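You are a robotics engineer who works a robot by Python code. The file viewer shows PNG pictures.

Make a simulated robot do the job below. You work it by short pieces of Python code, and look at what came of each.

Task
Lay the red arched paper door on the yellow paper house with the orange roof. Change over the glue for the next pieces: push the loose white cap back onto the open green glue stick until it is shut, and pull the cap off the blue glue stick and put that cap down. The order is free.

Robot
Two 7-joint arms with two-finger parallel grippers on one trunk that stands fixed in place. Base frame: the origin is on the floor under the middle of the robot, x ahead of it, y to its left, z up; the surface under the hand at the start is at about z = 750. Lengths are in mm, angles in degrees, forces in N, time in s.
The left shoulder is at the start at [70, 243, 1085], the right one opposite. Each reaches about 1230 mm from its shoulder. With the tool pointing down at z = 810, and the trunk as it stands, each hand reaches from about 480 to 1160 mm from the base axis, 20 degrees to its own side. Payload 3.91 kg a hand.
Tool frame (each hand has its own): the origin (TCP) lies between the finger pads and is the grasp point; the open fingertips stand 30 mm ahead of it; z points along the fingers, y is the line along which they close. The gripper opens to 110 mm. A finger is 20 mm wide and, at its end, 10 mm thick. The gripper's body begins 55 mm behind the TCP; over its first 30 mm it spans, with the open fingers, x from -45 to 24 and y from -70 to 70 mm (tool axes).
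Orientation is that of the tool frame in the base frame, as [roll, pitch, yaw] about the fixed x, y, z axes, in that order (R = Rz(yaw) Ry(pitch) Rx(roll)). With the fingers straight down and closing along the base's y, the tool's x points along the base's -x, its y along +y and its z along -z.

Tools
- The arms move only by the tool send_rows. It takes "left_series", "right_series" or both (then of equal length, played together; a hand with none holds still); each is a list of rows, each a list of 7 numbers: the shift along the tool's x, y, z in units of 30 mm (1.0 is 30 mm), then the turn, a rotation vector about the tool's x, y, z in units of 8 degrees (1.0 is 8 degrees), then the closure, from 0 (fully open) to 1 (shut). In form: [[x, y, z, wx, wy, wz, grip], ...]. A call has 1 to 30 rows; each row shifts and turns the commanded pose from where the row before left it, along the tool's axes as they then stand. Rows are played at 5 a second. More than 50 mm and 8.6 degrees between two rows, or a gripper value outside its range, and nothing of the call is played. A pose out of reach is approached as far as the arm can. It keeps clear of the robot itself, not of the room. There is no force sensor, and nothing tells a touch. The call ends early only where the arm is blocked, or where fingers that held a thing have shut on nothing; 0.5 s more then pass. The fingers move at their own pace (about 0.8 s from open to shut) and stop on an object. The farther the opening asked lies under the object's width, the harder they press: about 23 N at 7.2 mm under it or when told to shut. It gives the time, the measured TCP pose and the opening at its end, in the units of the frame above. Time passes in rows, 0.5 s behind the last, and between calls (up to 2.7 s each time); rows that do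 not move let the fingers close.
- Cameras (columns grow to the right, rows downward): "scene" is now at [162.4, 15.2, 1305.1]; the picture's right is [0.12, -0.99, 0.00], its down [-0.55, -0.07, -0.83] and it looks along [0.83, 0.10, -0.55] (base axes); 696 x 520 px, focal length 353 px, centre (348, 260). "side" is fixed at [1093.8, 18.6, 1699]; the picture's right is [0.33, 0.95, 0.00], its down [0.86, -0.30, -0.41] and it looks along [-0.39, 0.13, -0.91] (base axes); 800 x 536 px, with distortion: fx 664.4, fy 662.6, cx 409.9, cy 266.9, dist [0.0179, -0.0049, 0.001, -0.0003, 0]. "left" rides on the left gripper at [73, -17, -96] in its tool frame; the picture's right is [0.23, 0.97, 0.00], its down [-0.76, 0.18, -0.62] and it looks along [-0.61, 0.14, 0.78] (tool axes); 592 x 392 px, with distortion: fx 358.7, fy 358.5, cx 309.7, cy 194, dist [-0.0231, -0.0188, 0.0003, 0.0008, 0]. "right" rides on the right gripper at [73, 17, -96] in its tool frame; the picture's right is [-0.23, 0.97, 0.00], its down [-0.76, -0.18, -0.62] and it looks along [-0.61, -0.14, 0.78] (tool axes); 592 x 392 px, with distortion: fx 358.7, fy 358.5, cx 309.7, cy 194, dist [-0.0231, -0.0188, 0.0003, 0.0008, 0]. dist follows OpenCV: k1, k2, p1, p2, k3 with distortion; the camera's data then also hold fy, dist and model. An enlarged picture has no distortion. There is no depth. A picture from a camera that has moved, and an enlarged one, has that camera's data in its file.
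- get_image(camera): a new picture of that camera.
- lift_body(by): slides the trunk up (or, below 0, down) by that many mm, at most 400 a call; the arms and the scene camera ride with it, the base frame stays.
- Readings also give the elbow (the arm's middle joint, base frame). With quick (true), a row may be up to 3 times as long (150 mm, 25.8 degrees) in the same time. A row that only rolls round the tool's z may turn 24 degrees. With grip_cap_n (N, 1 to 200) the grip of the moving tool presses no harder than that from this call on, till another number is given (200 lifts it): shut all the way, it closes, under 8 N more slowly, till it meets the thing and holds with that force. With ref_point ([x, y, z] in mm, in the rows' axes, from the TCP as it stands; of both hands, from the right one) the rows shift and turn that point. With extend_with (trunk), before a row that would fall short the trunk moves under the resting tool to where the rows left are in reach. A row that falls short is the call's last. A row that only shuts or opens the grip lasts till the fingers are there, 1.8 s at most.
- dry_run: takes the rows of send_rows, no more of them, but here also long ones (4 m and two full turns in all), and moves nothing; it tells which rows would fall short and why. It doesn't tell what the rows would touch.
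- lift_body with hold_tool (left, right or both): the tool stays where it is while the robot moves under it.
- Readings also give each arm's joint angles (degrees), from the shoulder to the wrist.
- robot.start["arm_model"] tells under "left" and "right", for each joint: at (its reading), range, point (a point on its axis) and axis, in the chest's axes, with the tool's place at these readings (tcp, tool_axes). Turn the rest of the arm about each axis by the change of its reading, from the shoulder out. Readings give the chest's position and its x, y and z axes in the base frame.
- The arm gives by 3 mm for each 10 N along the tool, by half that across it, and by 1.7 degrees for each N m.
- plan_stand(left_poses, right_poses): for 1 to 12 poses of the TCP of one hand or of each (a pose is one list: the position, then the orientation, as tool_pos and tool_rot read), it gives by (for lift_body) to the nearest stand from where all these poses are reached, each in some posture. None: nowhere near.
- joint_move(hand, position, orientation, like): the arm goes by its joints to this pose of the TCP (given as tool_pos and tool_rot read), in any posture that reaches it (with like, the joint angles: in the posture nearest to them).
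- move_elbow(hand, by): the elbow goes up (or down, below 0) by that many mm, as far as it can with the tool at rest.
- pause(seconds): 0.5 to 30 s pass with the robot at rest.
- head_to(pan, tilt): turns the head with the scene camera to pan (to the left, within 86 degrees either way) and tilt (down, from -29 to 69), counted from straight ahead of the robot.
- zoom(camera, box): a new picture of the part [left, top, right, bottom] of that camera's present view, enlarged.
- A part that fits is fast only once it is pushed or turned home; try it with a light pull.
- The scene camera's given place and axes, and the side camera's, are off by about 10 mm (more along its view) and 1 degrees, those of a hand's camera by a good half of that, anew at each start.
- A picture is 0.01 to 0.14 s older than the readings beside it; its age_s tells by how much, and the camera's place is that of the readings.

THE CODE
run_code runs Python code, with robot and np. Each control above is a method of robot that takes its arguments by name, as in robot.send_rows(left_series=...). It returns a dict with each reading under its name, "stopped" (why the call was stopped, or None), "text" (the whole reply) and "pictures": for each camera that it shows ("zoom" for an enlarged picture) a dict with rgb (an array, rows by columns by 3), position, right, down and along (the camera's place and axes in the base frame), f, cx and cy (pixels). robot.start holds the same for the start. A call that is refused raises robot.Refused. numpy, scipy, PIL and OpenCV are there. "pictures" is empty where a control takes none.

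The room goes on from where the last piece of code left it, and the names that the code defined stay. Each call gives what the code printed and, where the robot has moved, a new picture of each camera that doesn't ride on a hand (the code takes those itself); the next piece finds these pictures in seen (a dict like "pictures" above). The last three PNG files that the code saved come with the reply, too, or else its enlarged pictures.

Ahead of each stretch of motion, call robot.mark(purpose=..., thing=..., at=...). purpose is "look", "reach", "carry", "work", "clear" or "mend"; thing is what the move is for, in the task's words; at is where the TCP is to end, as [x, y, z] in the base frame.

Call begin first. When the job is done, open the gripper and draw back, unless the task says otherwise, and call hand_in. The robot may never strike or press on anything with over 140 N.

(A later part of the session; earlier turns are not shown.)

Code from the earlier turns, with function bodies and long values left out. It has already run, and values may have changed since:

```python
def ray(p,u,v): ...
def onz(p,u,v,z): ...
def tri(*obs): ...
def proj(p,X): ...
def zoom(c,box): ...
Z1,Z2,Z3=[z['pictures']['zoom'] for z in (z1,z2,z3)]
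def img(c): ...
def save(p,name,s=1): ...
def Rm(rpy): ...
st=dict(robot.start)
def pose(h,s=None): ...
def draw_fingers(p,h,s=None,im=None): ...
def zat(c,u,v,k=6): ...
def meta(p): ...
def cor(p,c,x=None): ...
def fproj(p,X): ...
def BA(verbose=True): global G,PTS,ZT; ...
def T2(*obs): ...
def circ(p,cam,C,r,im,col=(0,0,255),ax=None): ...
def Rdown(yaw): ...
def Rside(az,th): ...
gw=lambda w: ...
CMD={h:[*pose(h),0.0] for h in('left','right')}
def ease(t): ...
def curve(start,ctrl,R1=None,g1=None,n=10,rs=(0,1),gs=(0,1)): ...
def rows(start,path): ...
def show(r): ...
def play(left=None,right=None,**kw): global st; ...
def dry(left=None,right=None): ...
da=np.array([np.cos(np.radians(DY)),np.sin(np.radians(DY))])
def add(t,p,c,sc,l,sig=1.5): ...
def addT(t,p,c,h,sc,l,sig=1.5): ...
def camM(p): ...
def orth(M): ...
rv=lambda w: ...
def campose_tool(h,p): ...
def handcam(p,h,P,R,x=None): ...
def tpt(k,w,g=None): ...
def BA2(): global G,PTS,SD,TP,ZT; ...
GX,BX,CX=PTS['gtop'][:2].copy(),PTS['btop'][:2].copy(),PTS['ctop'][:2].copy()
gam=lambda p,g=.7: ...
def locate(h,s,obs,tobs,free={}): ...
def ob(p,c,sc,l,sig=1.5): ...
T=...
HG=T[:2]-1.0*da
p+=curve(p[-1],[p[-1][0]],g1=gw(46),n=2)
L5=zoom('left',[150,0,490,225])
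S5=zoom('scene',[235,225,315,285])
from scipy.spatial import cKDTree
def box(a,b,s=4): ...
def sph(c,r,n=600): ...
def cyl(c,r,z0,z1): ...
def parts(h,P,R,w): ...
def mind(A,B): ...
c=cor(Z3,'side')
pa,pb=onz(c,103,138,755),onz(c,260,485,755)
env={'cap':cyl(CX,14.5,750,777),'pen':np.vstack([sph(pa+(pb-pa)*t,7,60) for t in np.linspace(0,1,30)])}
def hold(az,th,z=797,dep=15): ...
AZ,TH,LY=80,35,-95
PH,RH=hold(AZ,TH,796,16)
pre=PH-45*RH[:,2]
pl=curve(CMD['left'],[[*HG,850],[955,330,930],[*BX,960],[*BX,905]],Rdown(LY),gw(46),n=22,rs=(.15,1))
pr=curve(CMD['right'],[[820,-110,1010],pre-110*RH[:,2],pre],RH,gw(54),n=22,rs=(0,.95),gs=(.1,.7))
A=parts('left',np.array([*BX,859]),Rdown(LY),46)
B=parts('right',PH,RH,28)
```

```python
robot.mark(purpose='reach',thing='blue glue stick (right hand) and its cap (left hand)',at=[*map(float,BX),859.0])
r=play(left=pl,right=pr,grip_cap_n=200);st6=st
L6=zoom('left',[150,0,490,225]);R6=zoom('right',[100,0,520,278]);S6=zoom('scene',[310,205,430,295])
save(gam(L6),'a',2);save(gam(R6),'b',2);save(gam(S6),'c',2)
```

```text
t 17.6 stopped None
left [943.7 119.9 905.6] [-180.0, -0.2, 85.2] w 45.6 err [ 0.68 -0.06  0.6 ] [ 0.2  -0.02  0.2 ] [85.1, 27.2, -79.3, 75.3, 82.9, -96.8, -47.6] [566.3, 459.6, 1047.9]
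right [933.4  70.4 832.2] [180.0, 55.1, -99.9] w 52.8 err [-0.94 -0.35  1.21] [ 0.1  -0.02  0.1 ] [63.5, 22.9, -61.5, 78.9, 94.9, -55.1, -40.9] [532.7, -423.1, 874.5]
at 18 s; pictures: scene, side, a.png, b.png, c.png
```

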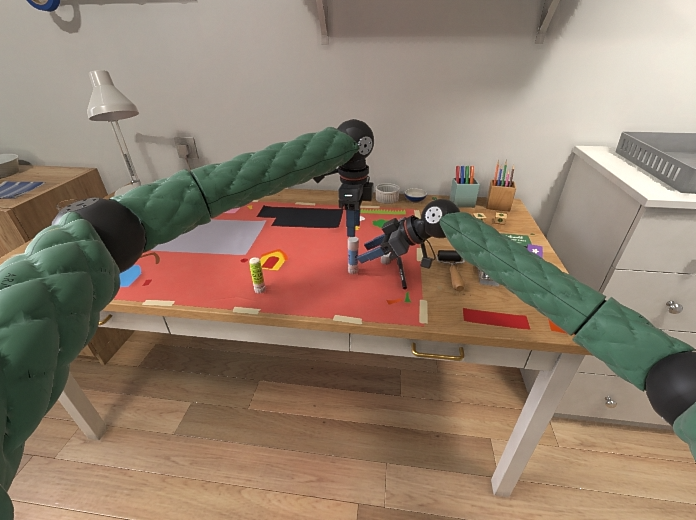

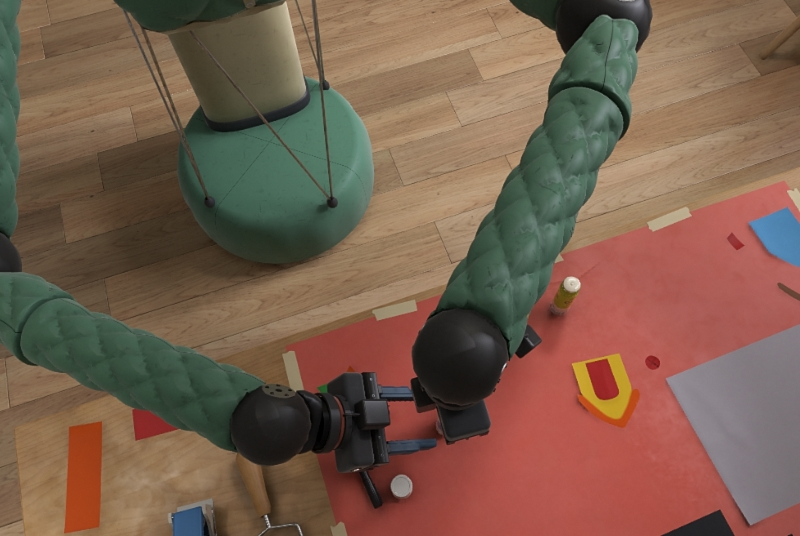

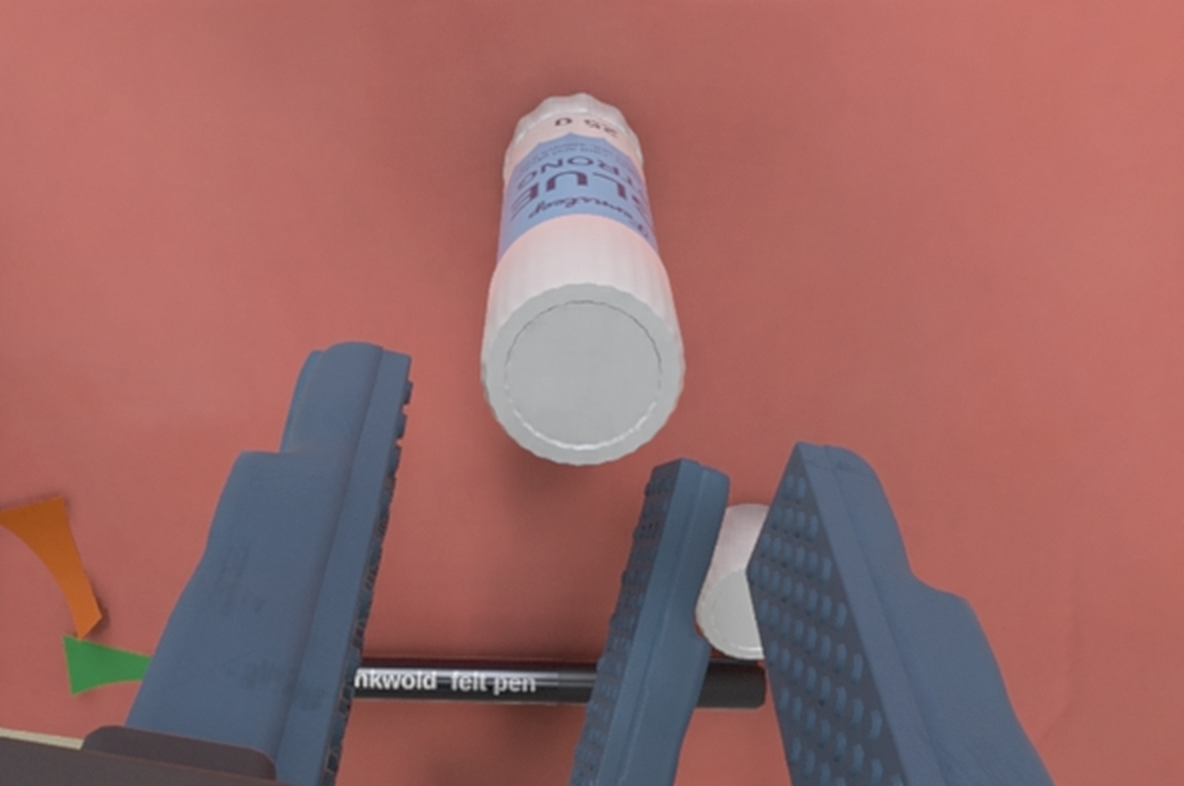

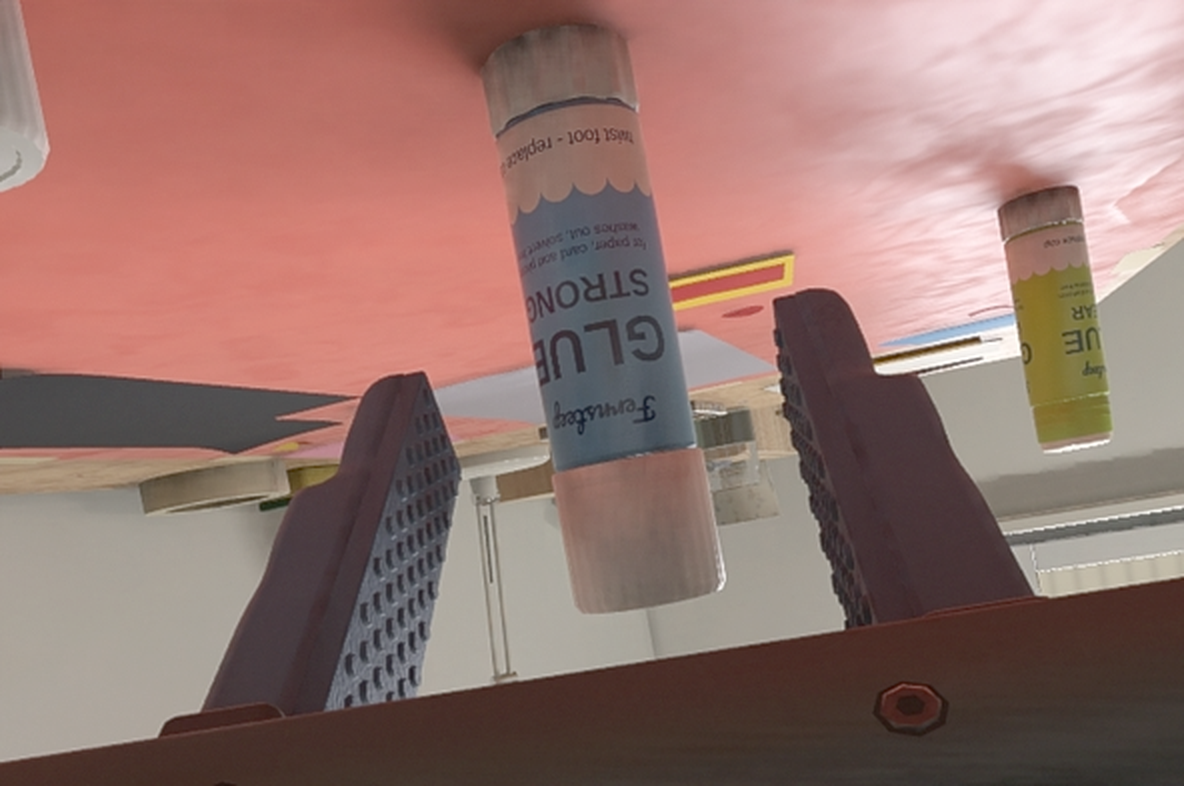

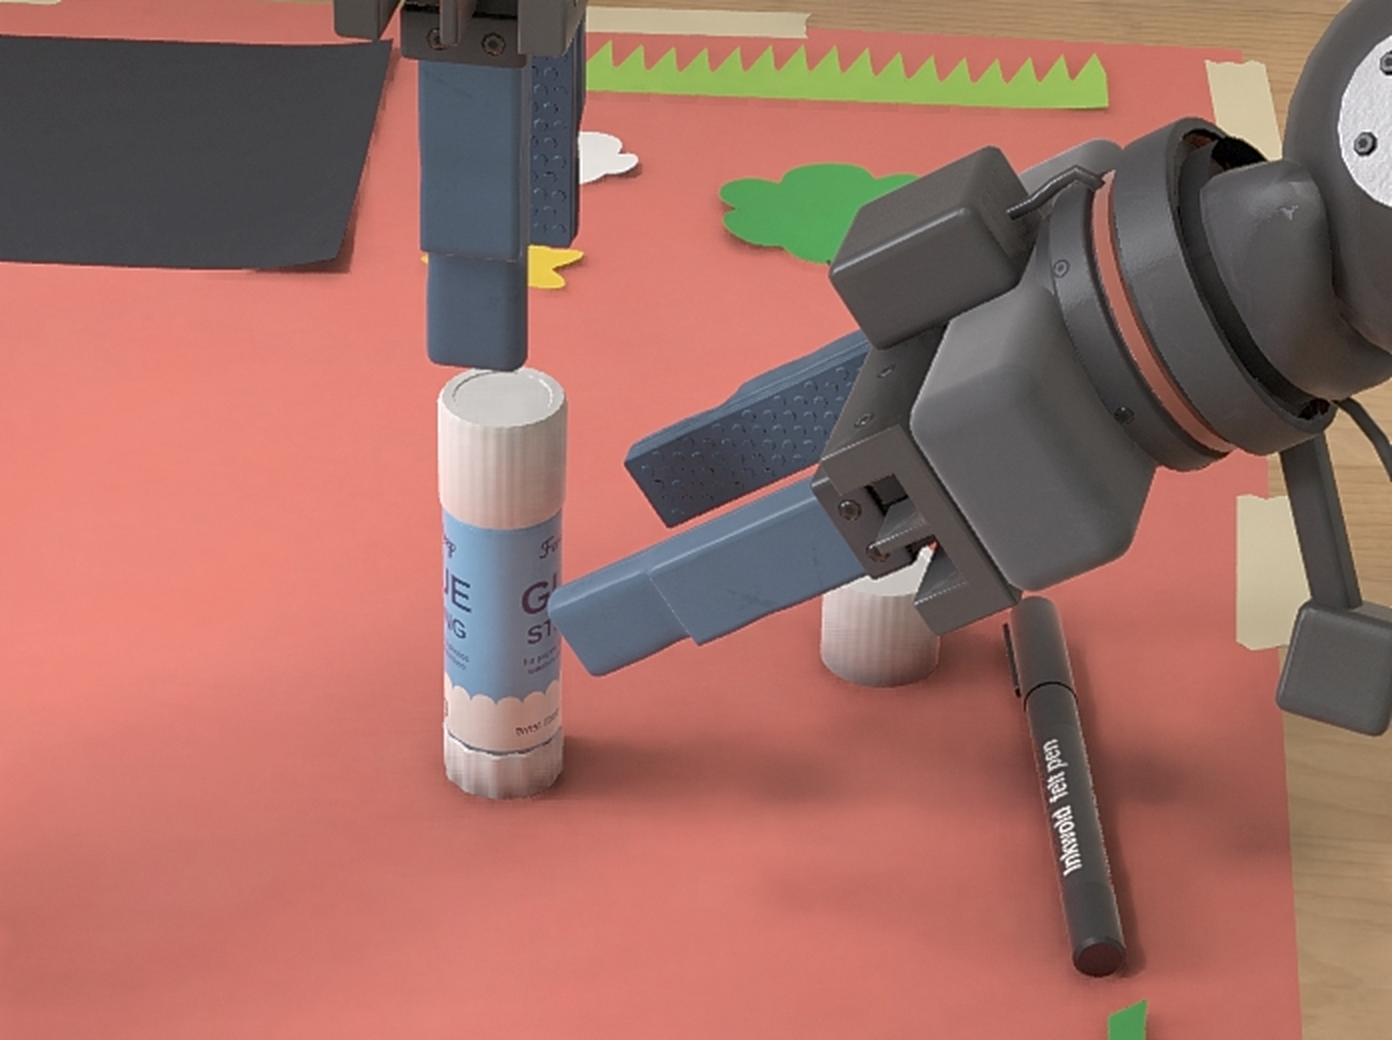

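```python
D6=zoom('side',[330,360,480,460]);save(gam(D6),'a',1.5)
Tl,Rl,caml=locate('left',st6,ob(L6,'left',2,[('btop',583,375)])+ob(L6,'left',2,[('gr_a',73,696)])+ob(S6,'scene',2,[('btop',503,395)]),ob(S6,'scene',2,[(('tip',-1,1),572,248)]))
print(Tl,Rl.T@(PTS['btop']-Tl))
PTS['bmid']=np.array([*BX,823.8]);PTS['gsh']=np.array([*GX,823.8])
Tr,Rr,camr=locate('right',st6,ob(R6,'right',2,[('bmid',628,461),('gsh',1070,399)],2)+ob(S6,'scene',2,[('btop',503,395)]),ob(S6,'scene',2,[(('tip',-1,-1),624,463),(('tip',1,-1),670,529)])+ob(R6,'right',2,[(('tip',1,-1),426,371),(('tip',-1,-1),462,463),(('tip',1,1),773,298)]))
print(Tr,Rr.T@(np.array([*BX,796])-Tr))
print(fproj(caml(L6,'left'),Tr+Rr@tpt(('tip',-1,-1),52.8))*2)
for k in[('a',-1,1),('b',-1,1),('a',-1,-1),('b',-1,-1),('tip',-1,-1)]: print(k,fproj(cor(D6,'side'),Tr+Rr@tpt(k,52.8))*1.5)
```

```text
res [-0.24  0.47  0.1  -1.12 -0.19 -0.18 -0.48  0.06] dx [-0.32 -0.8  -0.36  0.04 -0.01 -0.02 -0.04 -0.01  0.    0.   -0.01 -0.  ]
[943.38 119.1  905.24] [ 0.6  -0.44 54.88]
res [-0.2  -0.45 -0.04  0.38 -0.23  0.01 -0.11 -0.46 -0.2  -0.27 -0.45  0.02
 -0.09  2.92 -0.66  0.5 ] dx [-0.29 -0.56 -1.3   0.    0.01 -0.01 -0.03 -0.04 -0.    0.01 -0.01 -0.  ]
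[933.11  69.84 830.9 ] [-0.61 -1.14 61.86]
[683.1  457.63]
('a', -1, 1) [347.53 289.19]
('b', -1, 1) [328.11 157.46]
('a', -1, -1) [396.54 621.78]
('b', -1, -1) [417.41 763.35]
('tip', -1, -1) [847.09 632.  ]
at 18 s; pictures: a.png
```

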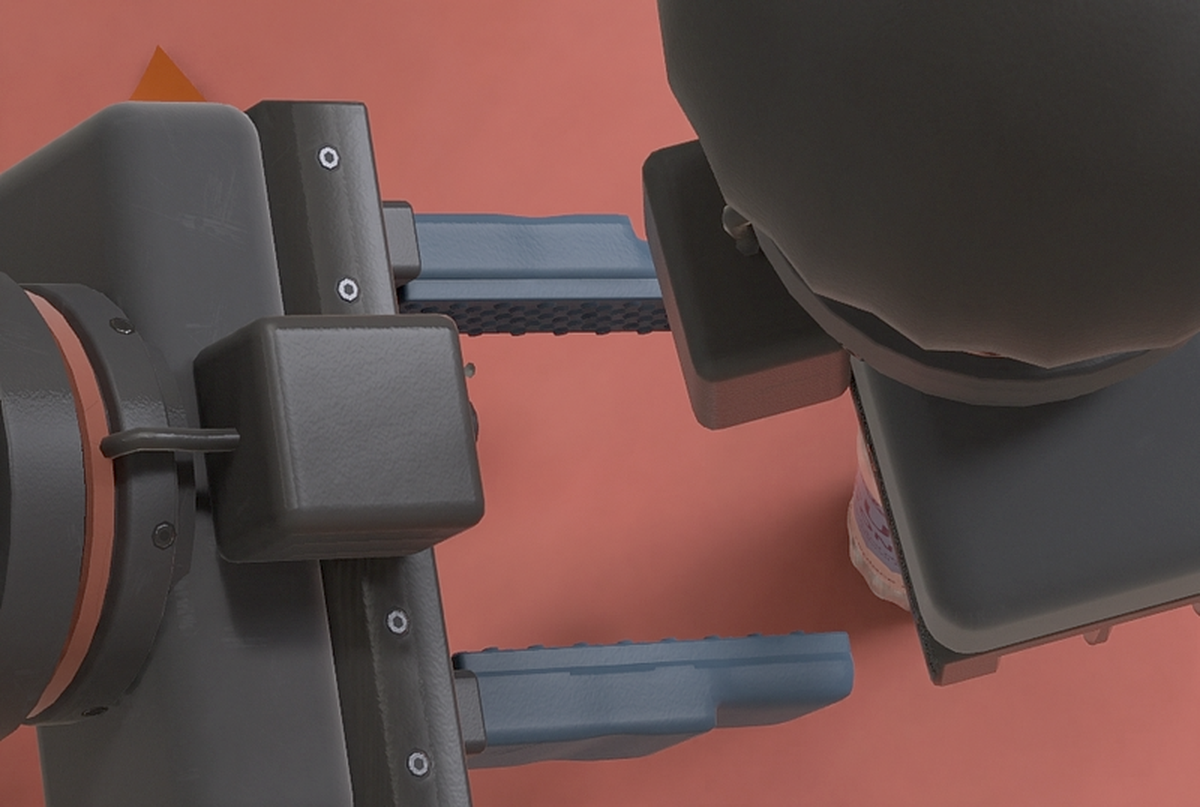

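```python
CMD['left'][0]=Tl.copy();CMD['right'][0]=Tr.copy()
pl=curve(CMD['left'],[[*BX,859]],n=7);pr=curve(CMD['right'],[PH],n=6,g1=gw(46))
pr+=[[PH,RH,g] for g in(gw(32),1,1,1,1)]
pl+=[[*pl[-1][:2],g] for g in(gw(40),gw(33),1,1)]
r=play(left=pl,right=pr);st7=st
L7=zoom('left',[150,0,490,225]);R7=img('right');S7=zoom('scene',[310,205,430,295])
save(gam(L7),'a',1.5);save(gam(R7),'b',2);save(gam(S7),'c',2)
```

```text
t 20.5 stopped None
left [942.6 120.6 858.8] [-179.8, -0.2, 85.2] w 27.8 err [-0.42  0.64 -0.2 ] [0.22 0.18 0.2 ] [82.3, 27.3, -79.7, 75.2, 81.1, -94.5, -47.9] [563.6, 457.1, 1027.8]
right [939.9 108.1 805.8] [180.0, 55.1, -100.4] w 25.6 err [-0.85  1.05  0.62] [ 0.1  -0.02 -0.4 ] [62.8, 19.2, -62.2, 75.3, 93.1, -53.5, -41.4] [538.5, -390.5, 863.5]
at 21 s; pictures: scene, side, a.png, b.png, c.png
```

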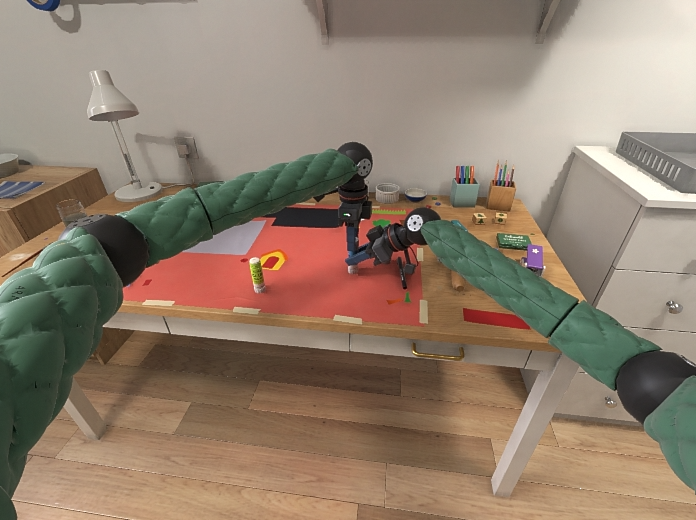

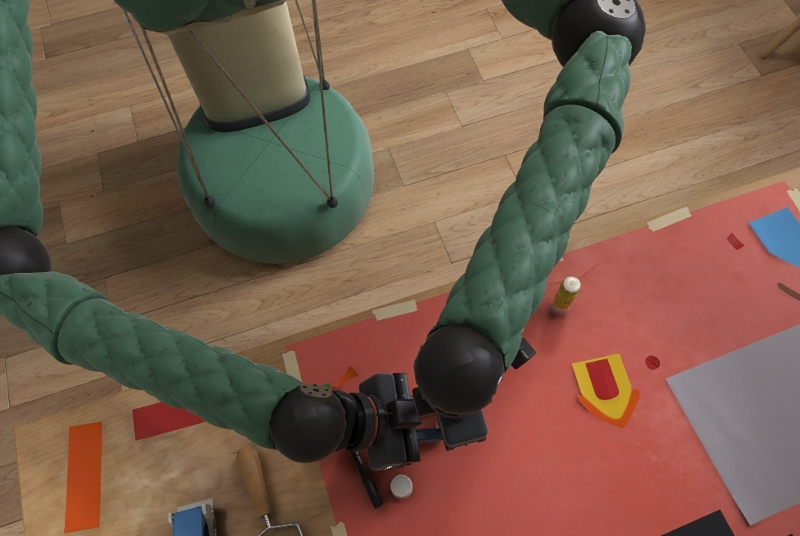

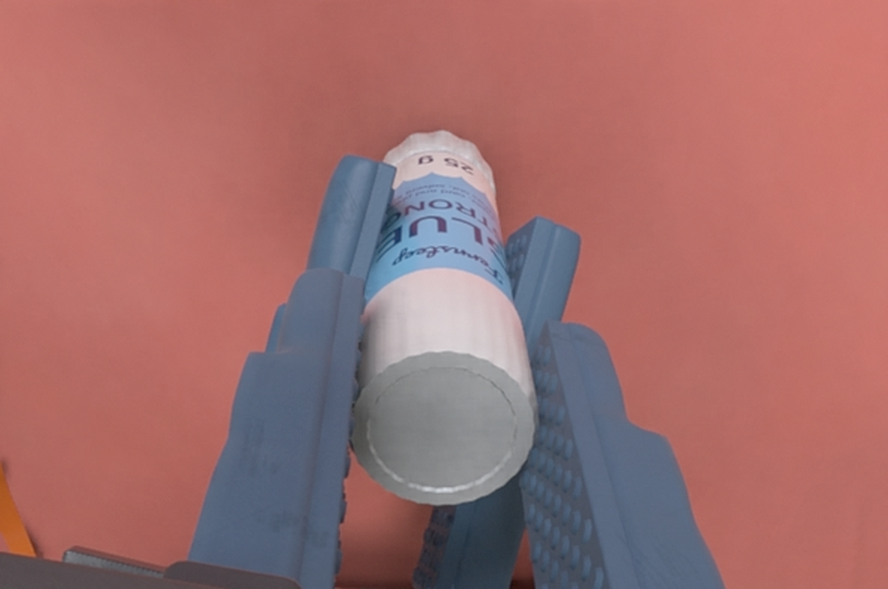

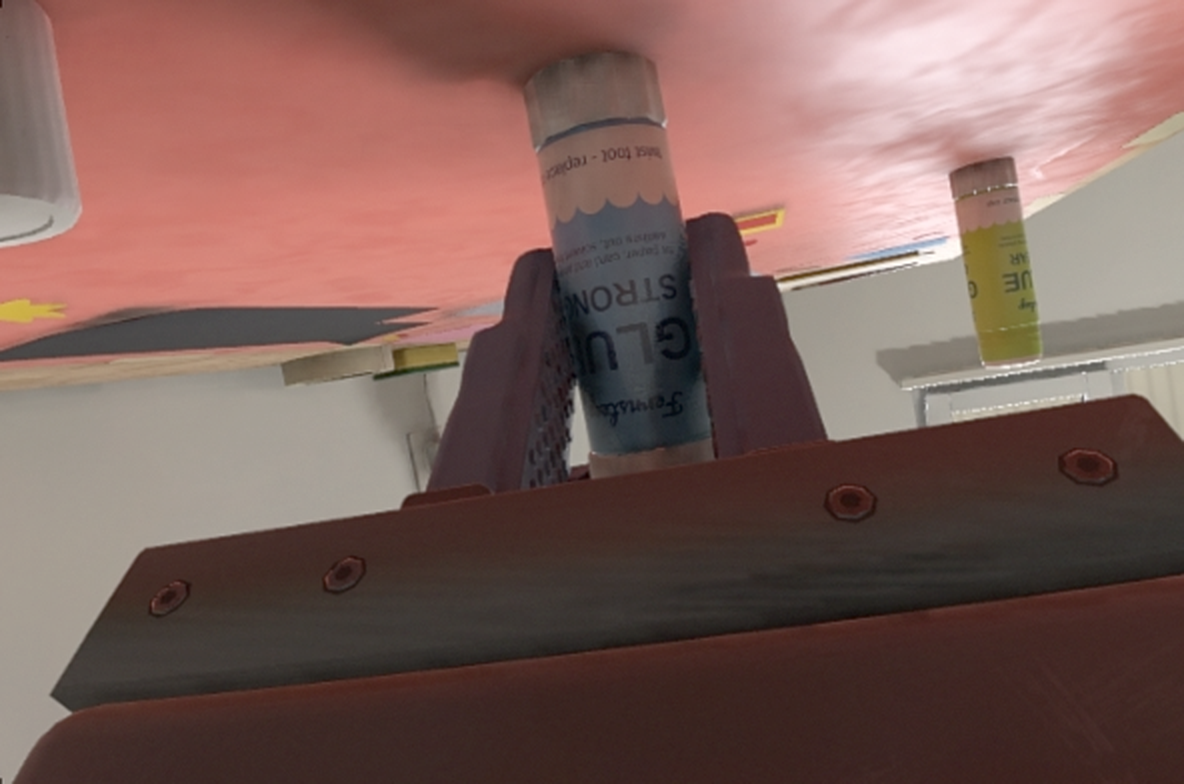

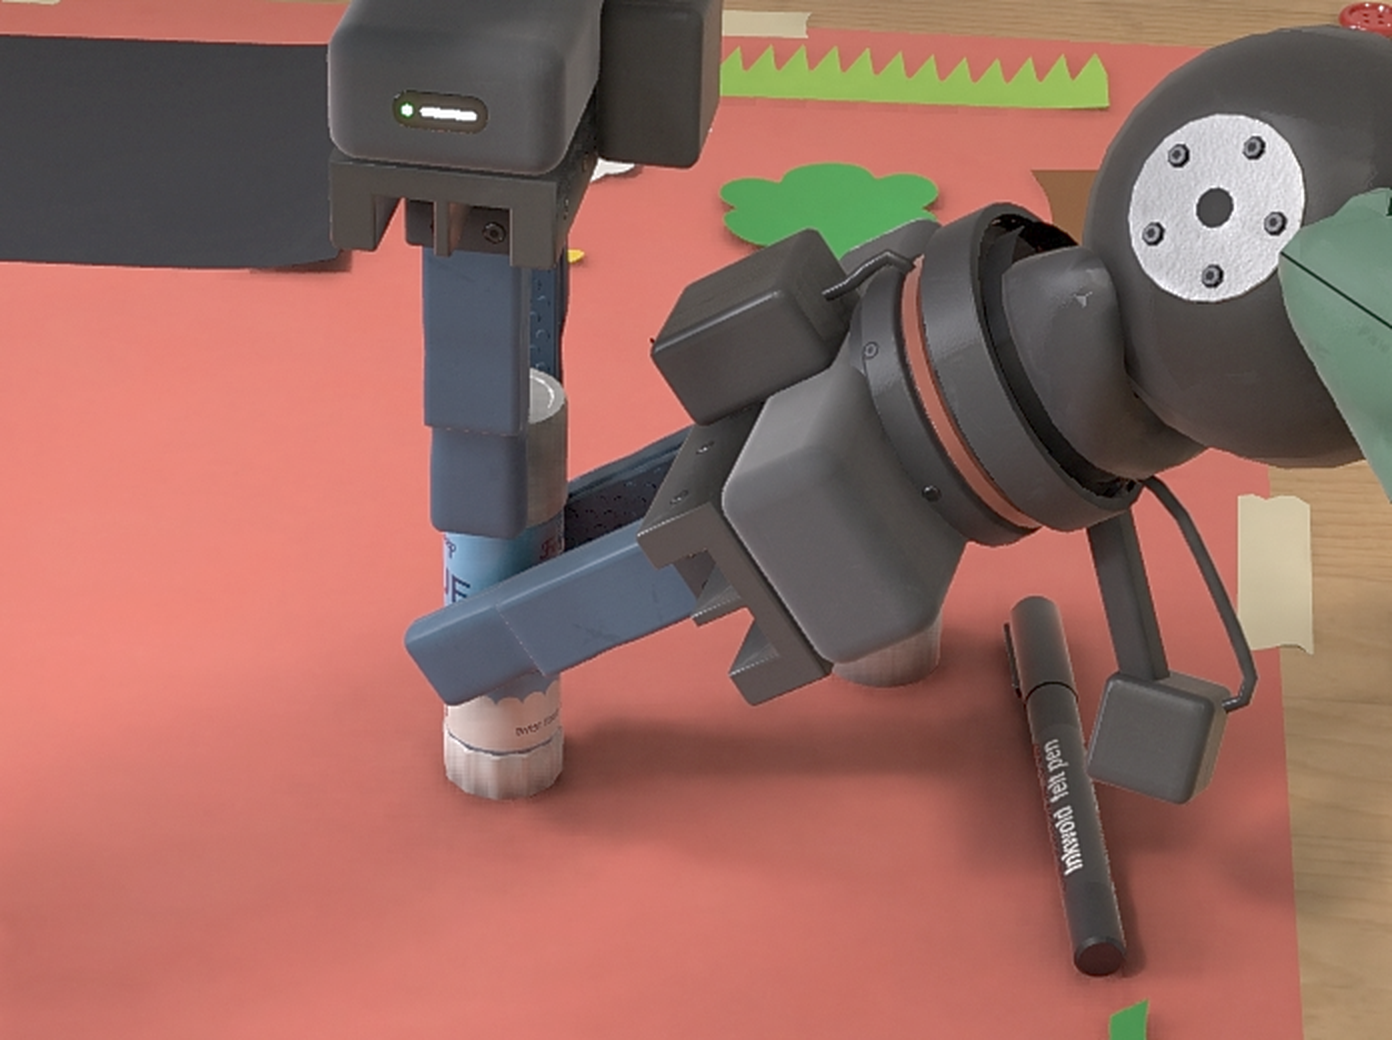

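```python
robot.mark(purpose='work',thing='cap of the blue glue stick',at=[*map(float,BX),897.0])
Rl=CMD['left'][1]
pl=[[np.array([*BX,859+d]),Rl,1] for d in(1.5,3.5,6,8.5,11,14,17.5,22,28,34,38)]
r=play(left=pl);st8=st
L8=zoom('left',[150,0,490,225]);R8=img('right');S8=zoom('scene',[310,205,430,295])
save(gam(L8),'a',1.5);save(gam(R8),'b',2);save(gam(S8),'c',2)
```

```text
t 23.5 stopped None
left [942.8 120.2 897.4] [-179.9, -0.1, 85.2] w 27.8 err [-0.22  0.24  0.4 ] [0.11 0.09 0.2 ] [84.8, 27.4, -79.4, 75.4, 82.9, -96.5, -47.6] [568.3, 458.0, 1046.6]
right [939.5 108.5 805.7] [-179.8, 55.1, -99.9] w 25.6 err [-1.25  1.45  0.52] [ 0.08 -0.13 -0.06] [62.9, 19.2, -62.3, 75.4, 93.0, -53.5, -41.3] [540.4, -386.8, 862.3]
at 24 s; pictures: scene, side, a.png, b.png, c.png
```

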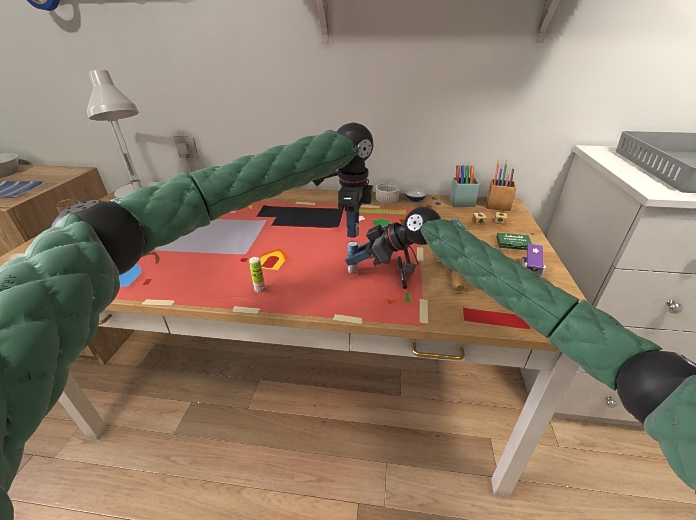

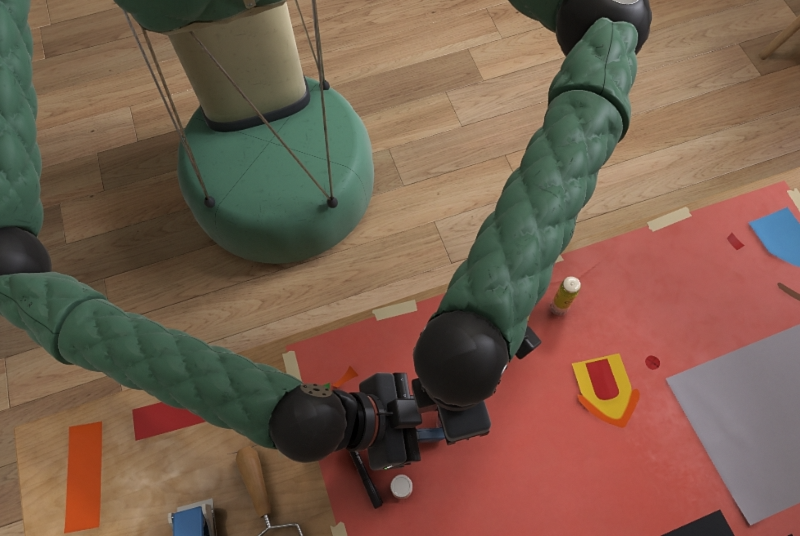

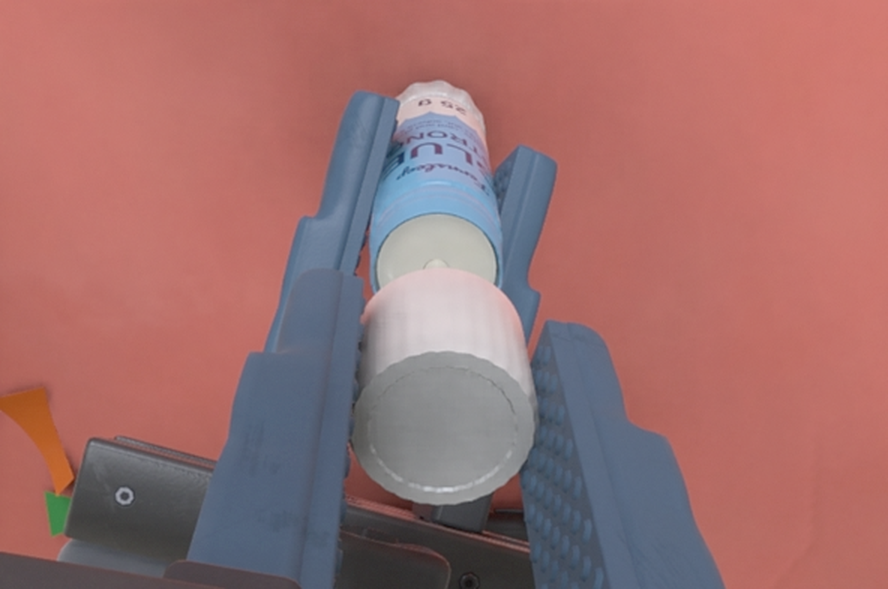

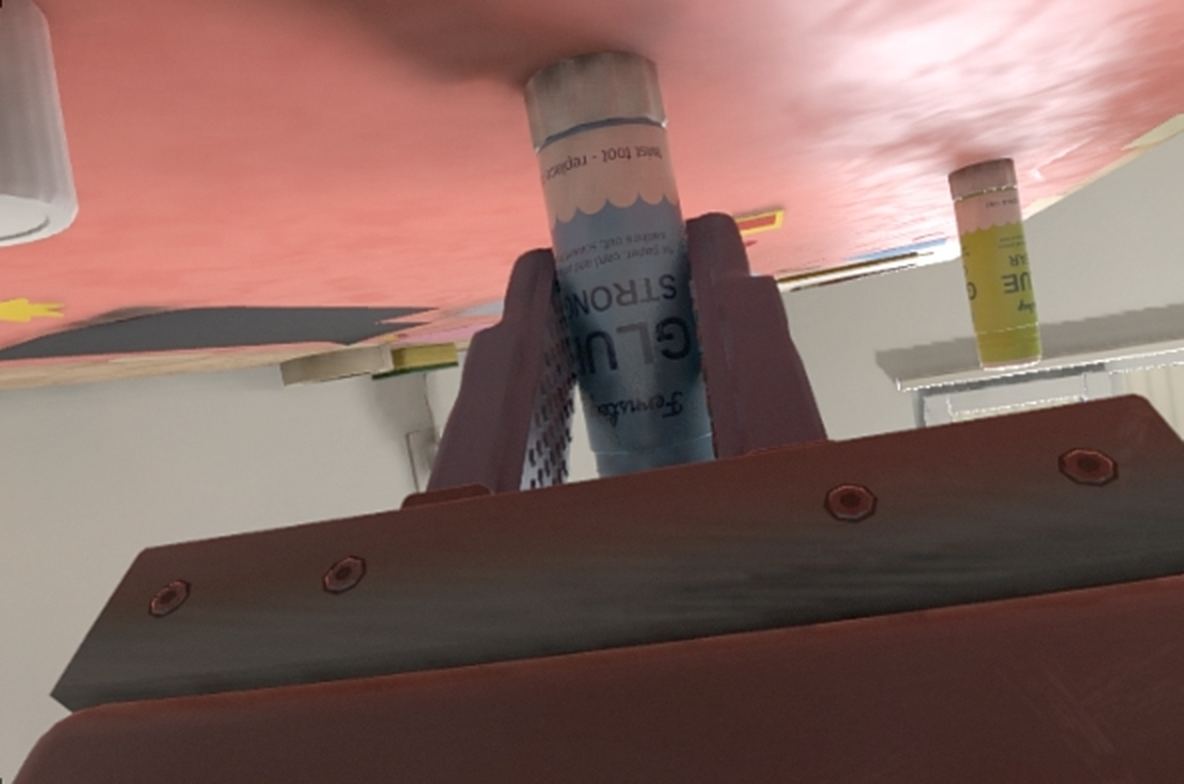

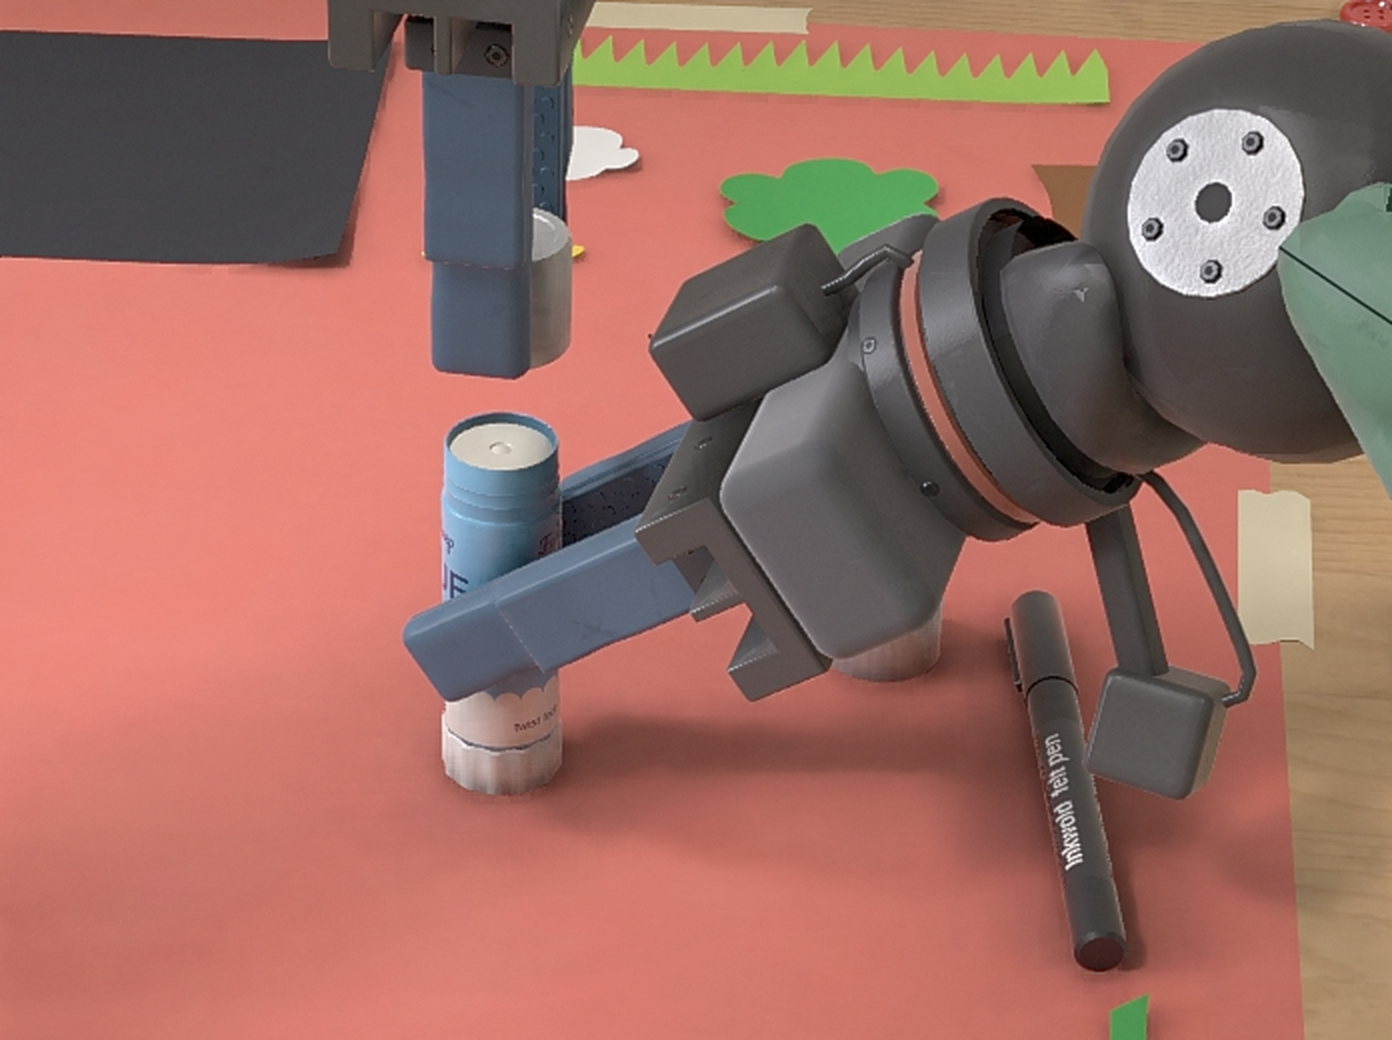

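```python
PD=np.array([1022.,165.])
pl=curve(CMD['left'],[[975,138,905],[*PD,895],[*PD,850],[*PD,784.9]],n=14)
pl+=[[*pl[-1][:2],1]]
pr=[[PH,RH,gw(28)],[PH,RH,gw(42)],[PH,RH,gw(54)]]
pr+=curve(pr[-1],[PH-120*RH[:,2],[860,-110,950]],g1=0,n=12,gs=(.35,1))
env['blue']=cyl(BX,14,750,839)
worst=[]
for a,b in zip(pl,pr):
    A=parts('left',a[0],a[1],28);B=parts('right',b[0],b[1],110*(1-b[2]))
    worst.append((mind(A,B)[0][0],mind(A,env)[0][0],mind(B,{k:v for k,v in env.items() if k!='blue'})[0][0]))
print(worst)
d=dry(left=pl,right=pr)
if np.min(worst)>=10 and 'every row' in d['text']:
    robot.mark(purpose='carry',thing='cap of the blue glue stick',at=[*map(float,PD),785.0])
    r=play(left=pl,right=pr);st9=st
    L9=img('left');S9=zoom('scene',[305,215,405,290])
    save(gam(L9),'a',2);save(gam(S9),'c',2)
```

```text
[(22, 29, 13), (25, 29, 13), (30, 30, 13), (43, 30, 17), (58, 28, 25), (57, 30, 40), (72, 39, 49), (92, 43, 61), (110, 47, 87), (144, 35, 115), (175, 26, 137), (200, 21, 158), (214, 20, 171), (221, 19, 179), (225, 19, 184)]
left_series 15 max step 22.194814949792605 0.0
right_series 15 max step 40.28003466900337 0.0
every row is in reach
t 27.6 stopped None
left [1021.   164.1  783.8] [179.9, -0.2, 85.2] w 27.8 err [-1.  -0.9 -1.1] [ 0.19 -0.12  0.2 ] [80.1, 22.6, -81.6, 57.6, 79.3, -88.4, -60.4] [576.6, 417.0, 1003.3]
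right [ 860.9 -108.6  950.6] [179.6, 55.2, -100.2] w 109.7 err [0.9 1.4 0.6] [0.24 0.19 0.13] [64.5, 41.5, -54.8, 95.9, 103.6, -62.5, -37.5] [463.0, -575.5, 920.6]
at 28 s; pictures: scene, side, a.png, c.png
```

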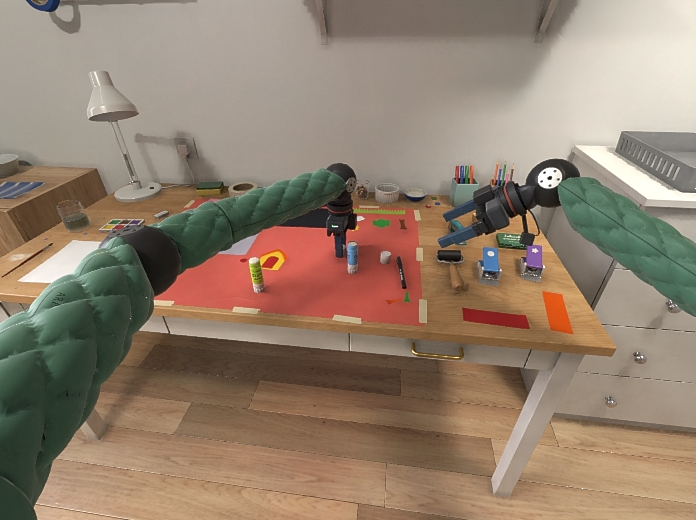

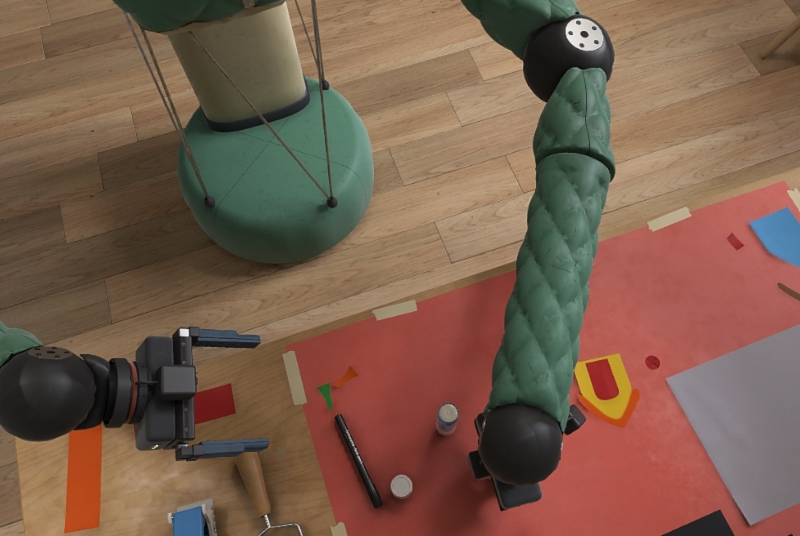

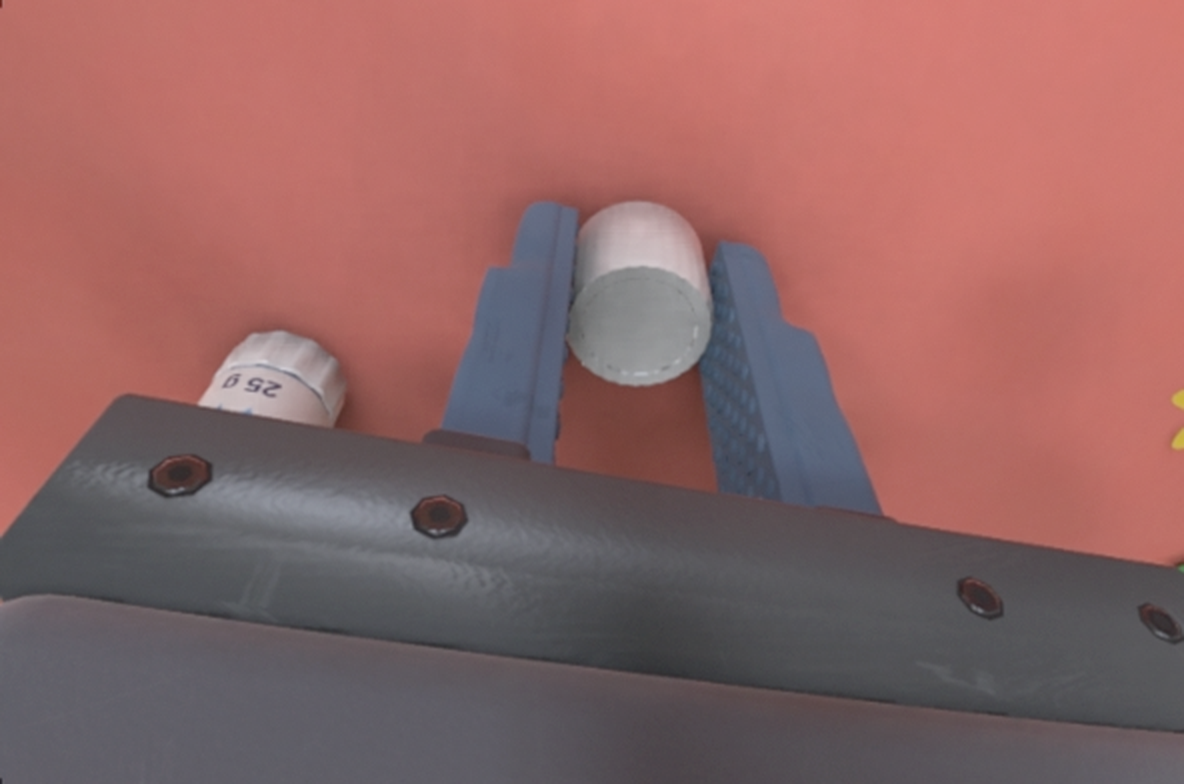

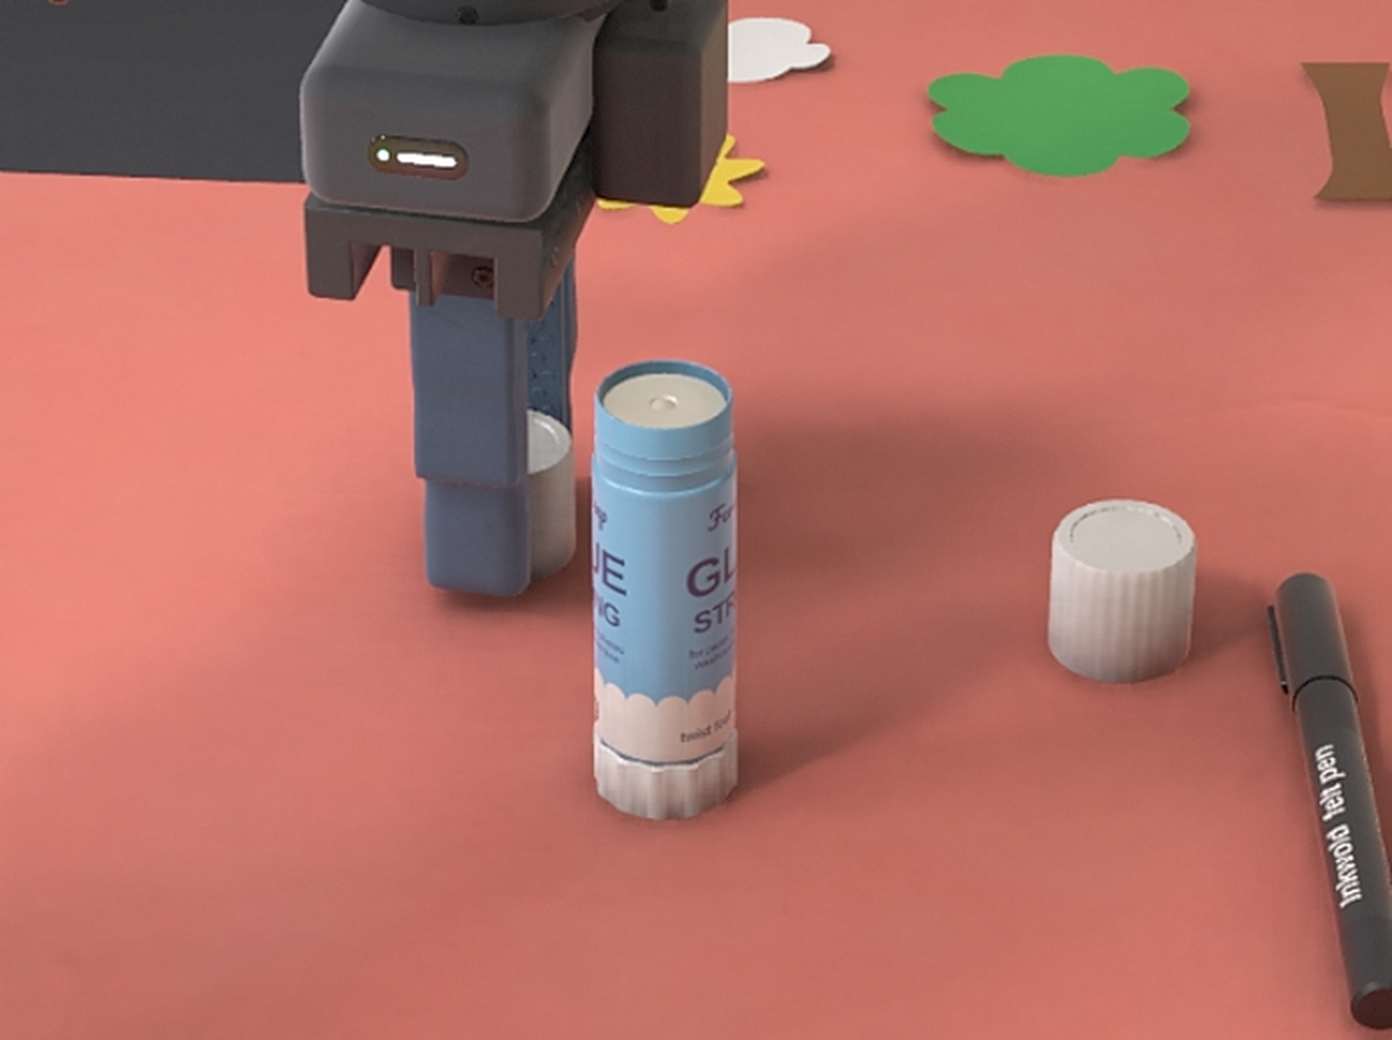

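```python
env['pcap']=cyl(PD,14.5,750,777)
s=CMD['left']
pl=[[s[0],s[1],g] for g in(gw(30),gw(46),gw(46))]
pl+=curve(pl[-1],[[*PD,850],[1022,130,860],[*CX,865],[*CX,815]],n=11)
print([mind(parts('left',a[0],a[1],46),env)[0] for a in pl]);print(mind(parts('left',np.array([*CX,785]),s[1],46),parts('right',*CMD['right'][:2],110)))
robot.mark(purpose='reach',thing='loose white cap',at=[*map(float,CX),785.0])
r=play(left=pl);st10=st
L10=zoom('left',[150,0,490,225]);S10=zoom('scene',[320,205,420,280])
save(gam(L10),'a',2);save(gam(S10),'c',2)
```

```text
[(9, 'fing', 'pcap'), (9, 'fing', 'pcap'), (9, 'fing', 'pcap'), (9, 'fing', 'pcap'), (9, 'fing', 'pcap'), (10, 'fing', 'pcap'), (27, 'fing', 'pcap'), (22, 'fing', 'blue'), (21, 'fing', 'blue'), (33, 'fing', 'blue'), (33, 'fing', 'cap'), (22, 'fing', 'cap'), (15, 'fing', 'cap'), (12, 'fing', 'cap')]
[(99, 'wrist', 'fing'), (113, 'motor', 'fing'), (121, 'body', 'fing')]
t 31.6 stopped None
left [999.2  37.5 814.1] [-180.0, -0.3, 85.2] w 46.0 err [-0.26  2.4  -0.9 ] [ 0.3  -0.03  0.2 ] [81.9, 15.4, -82.1, 59.0, 79.7, -90.5, -51.9] [596.8, 349.9, 1014.5]
right [ 861.  -108.7  951. ] [179.6, 55.1, -100.1] w 109.7 err [1.  1.3 1. ] [0.14 0.21 0.23] [64.5, 41.5, -54.8, 96.0, 103.5, -62.5, -37.5] [463.0, -575.5, 920.6]
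at 32 s; pictures: scene, side, a.png, c.png
```

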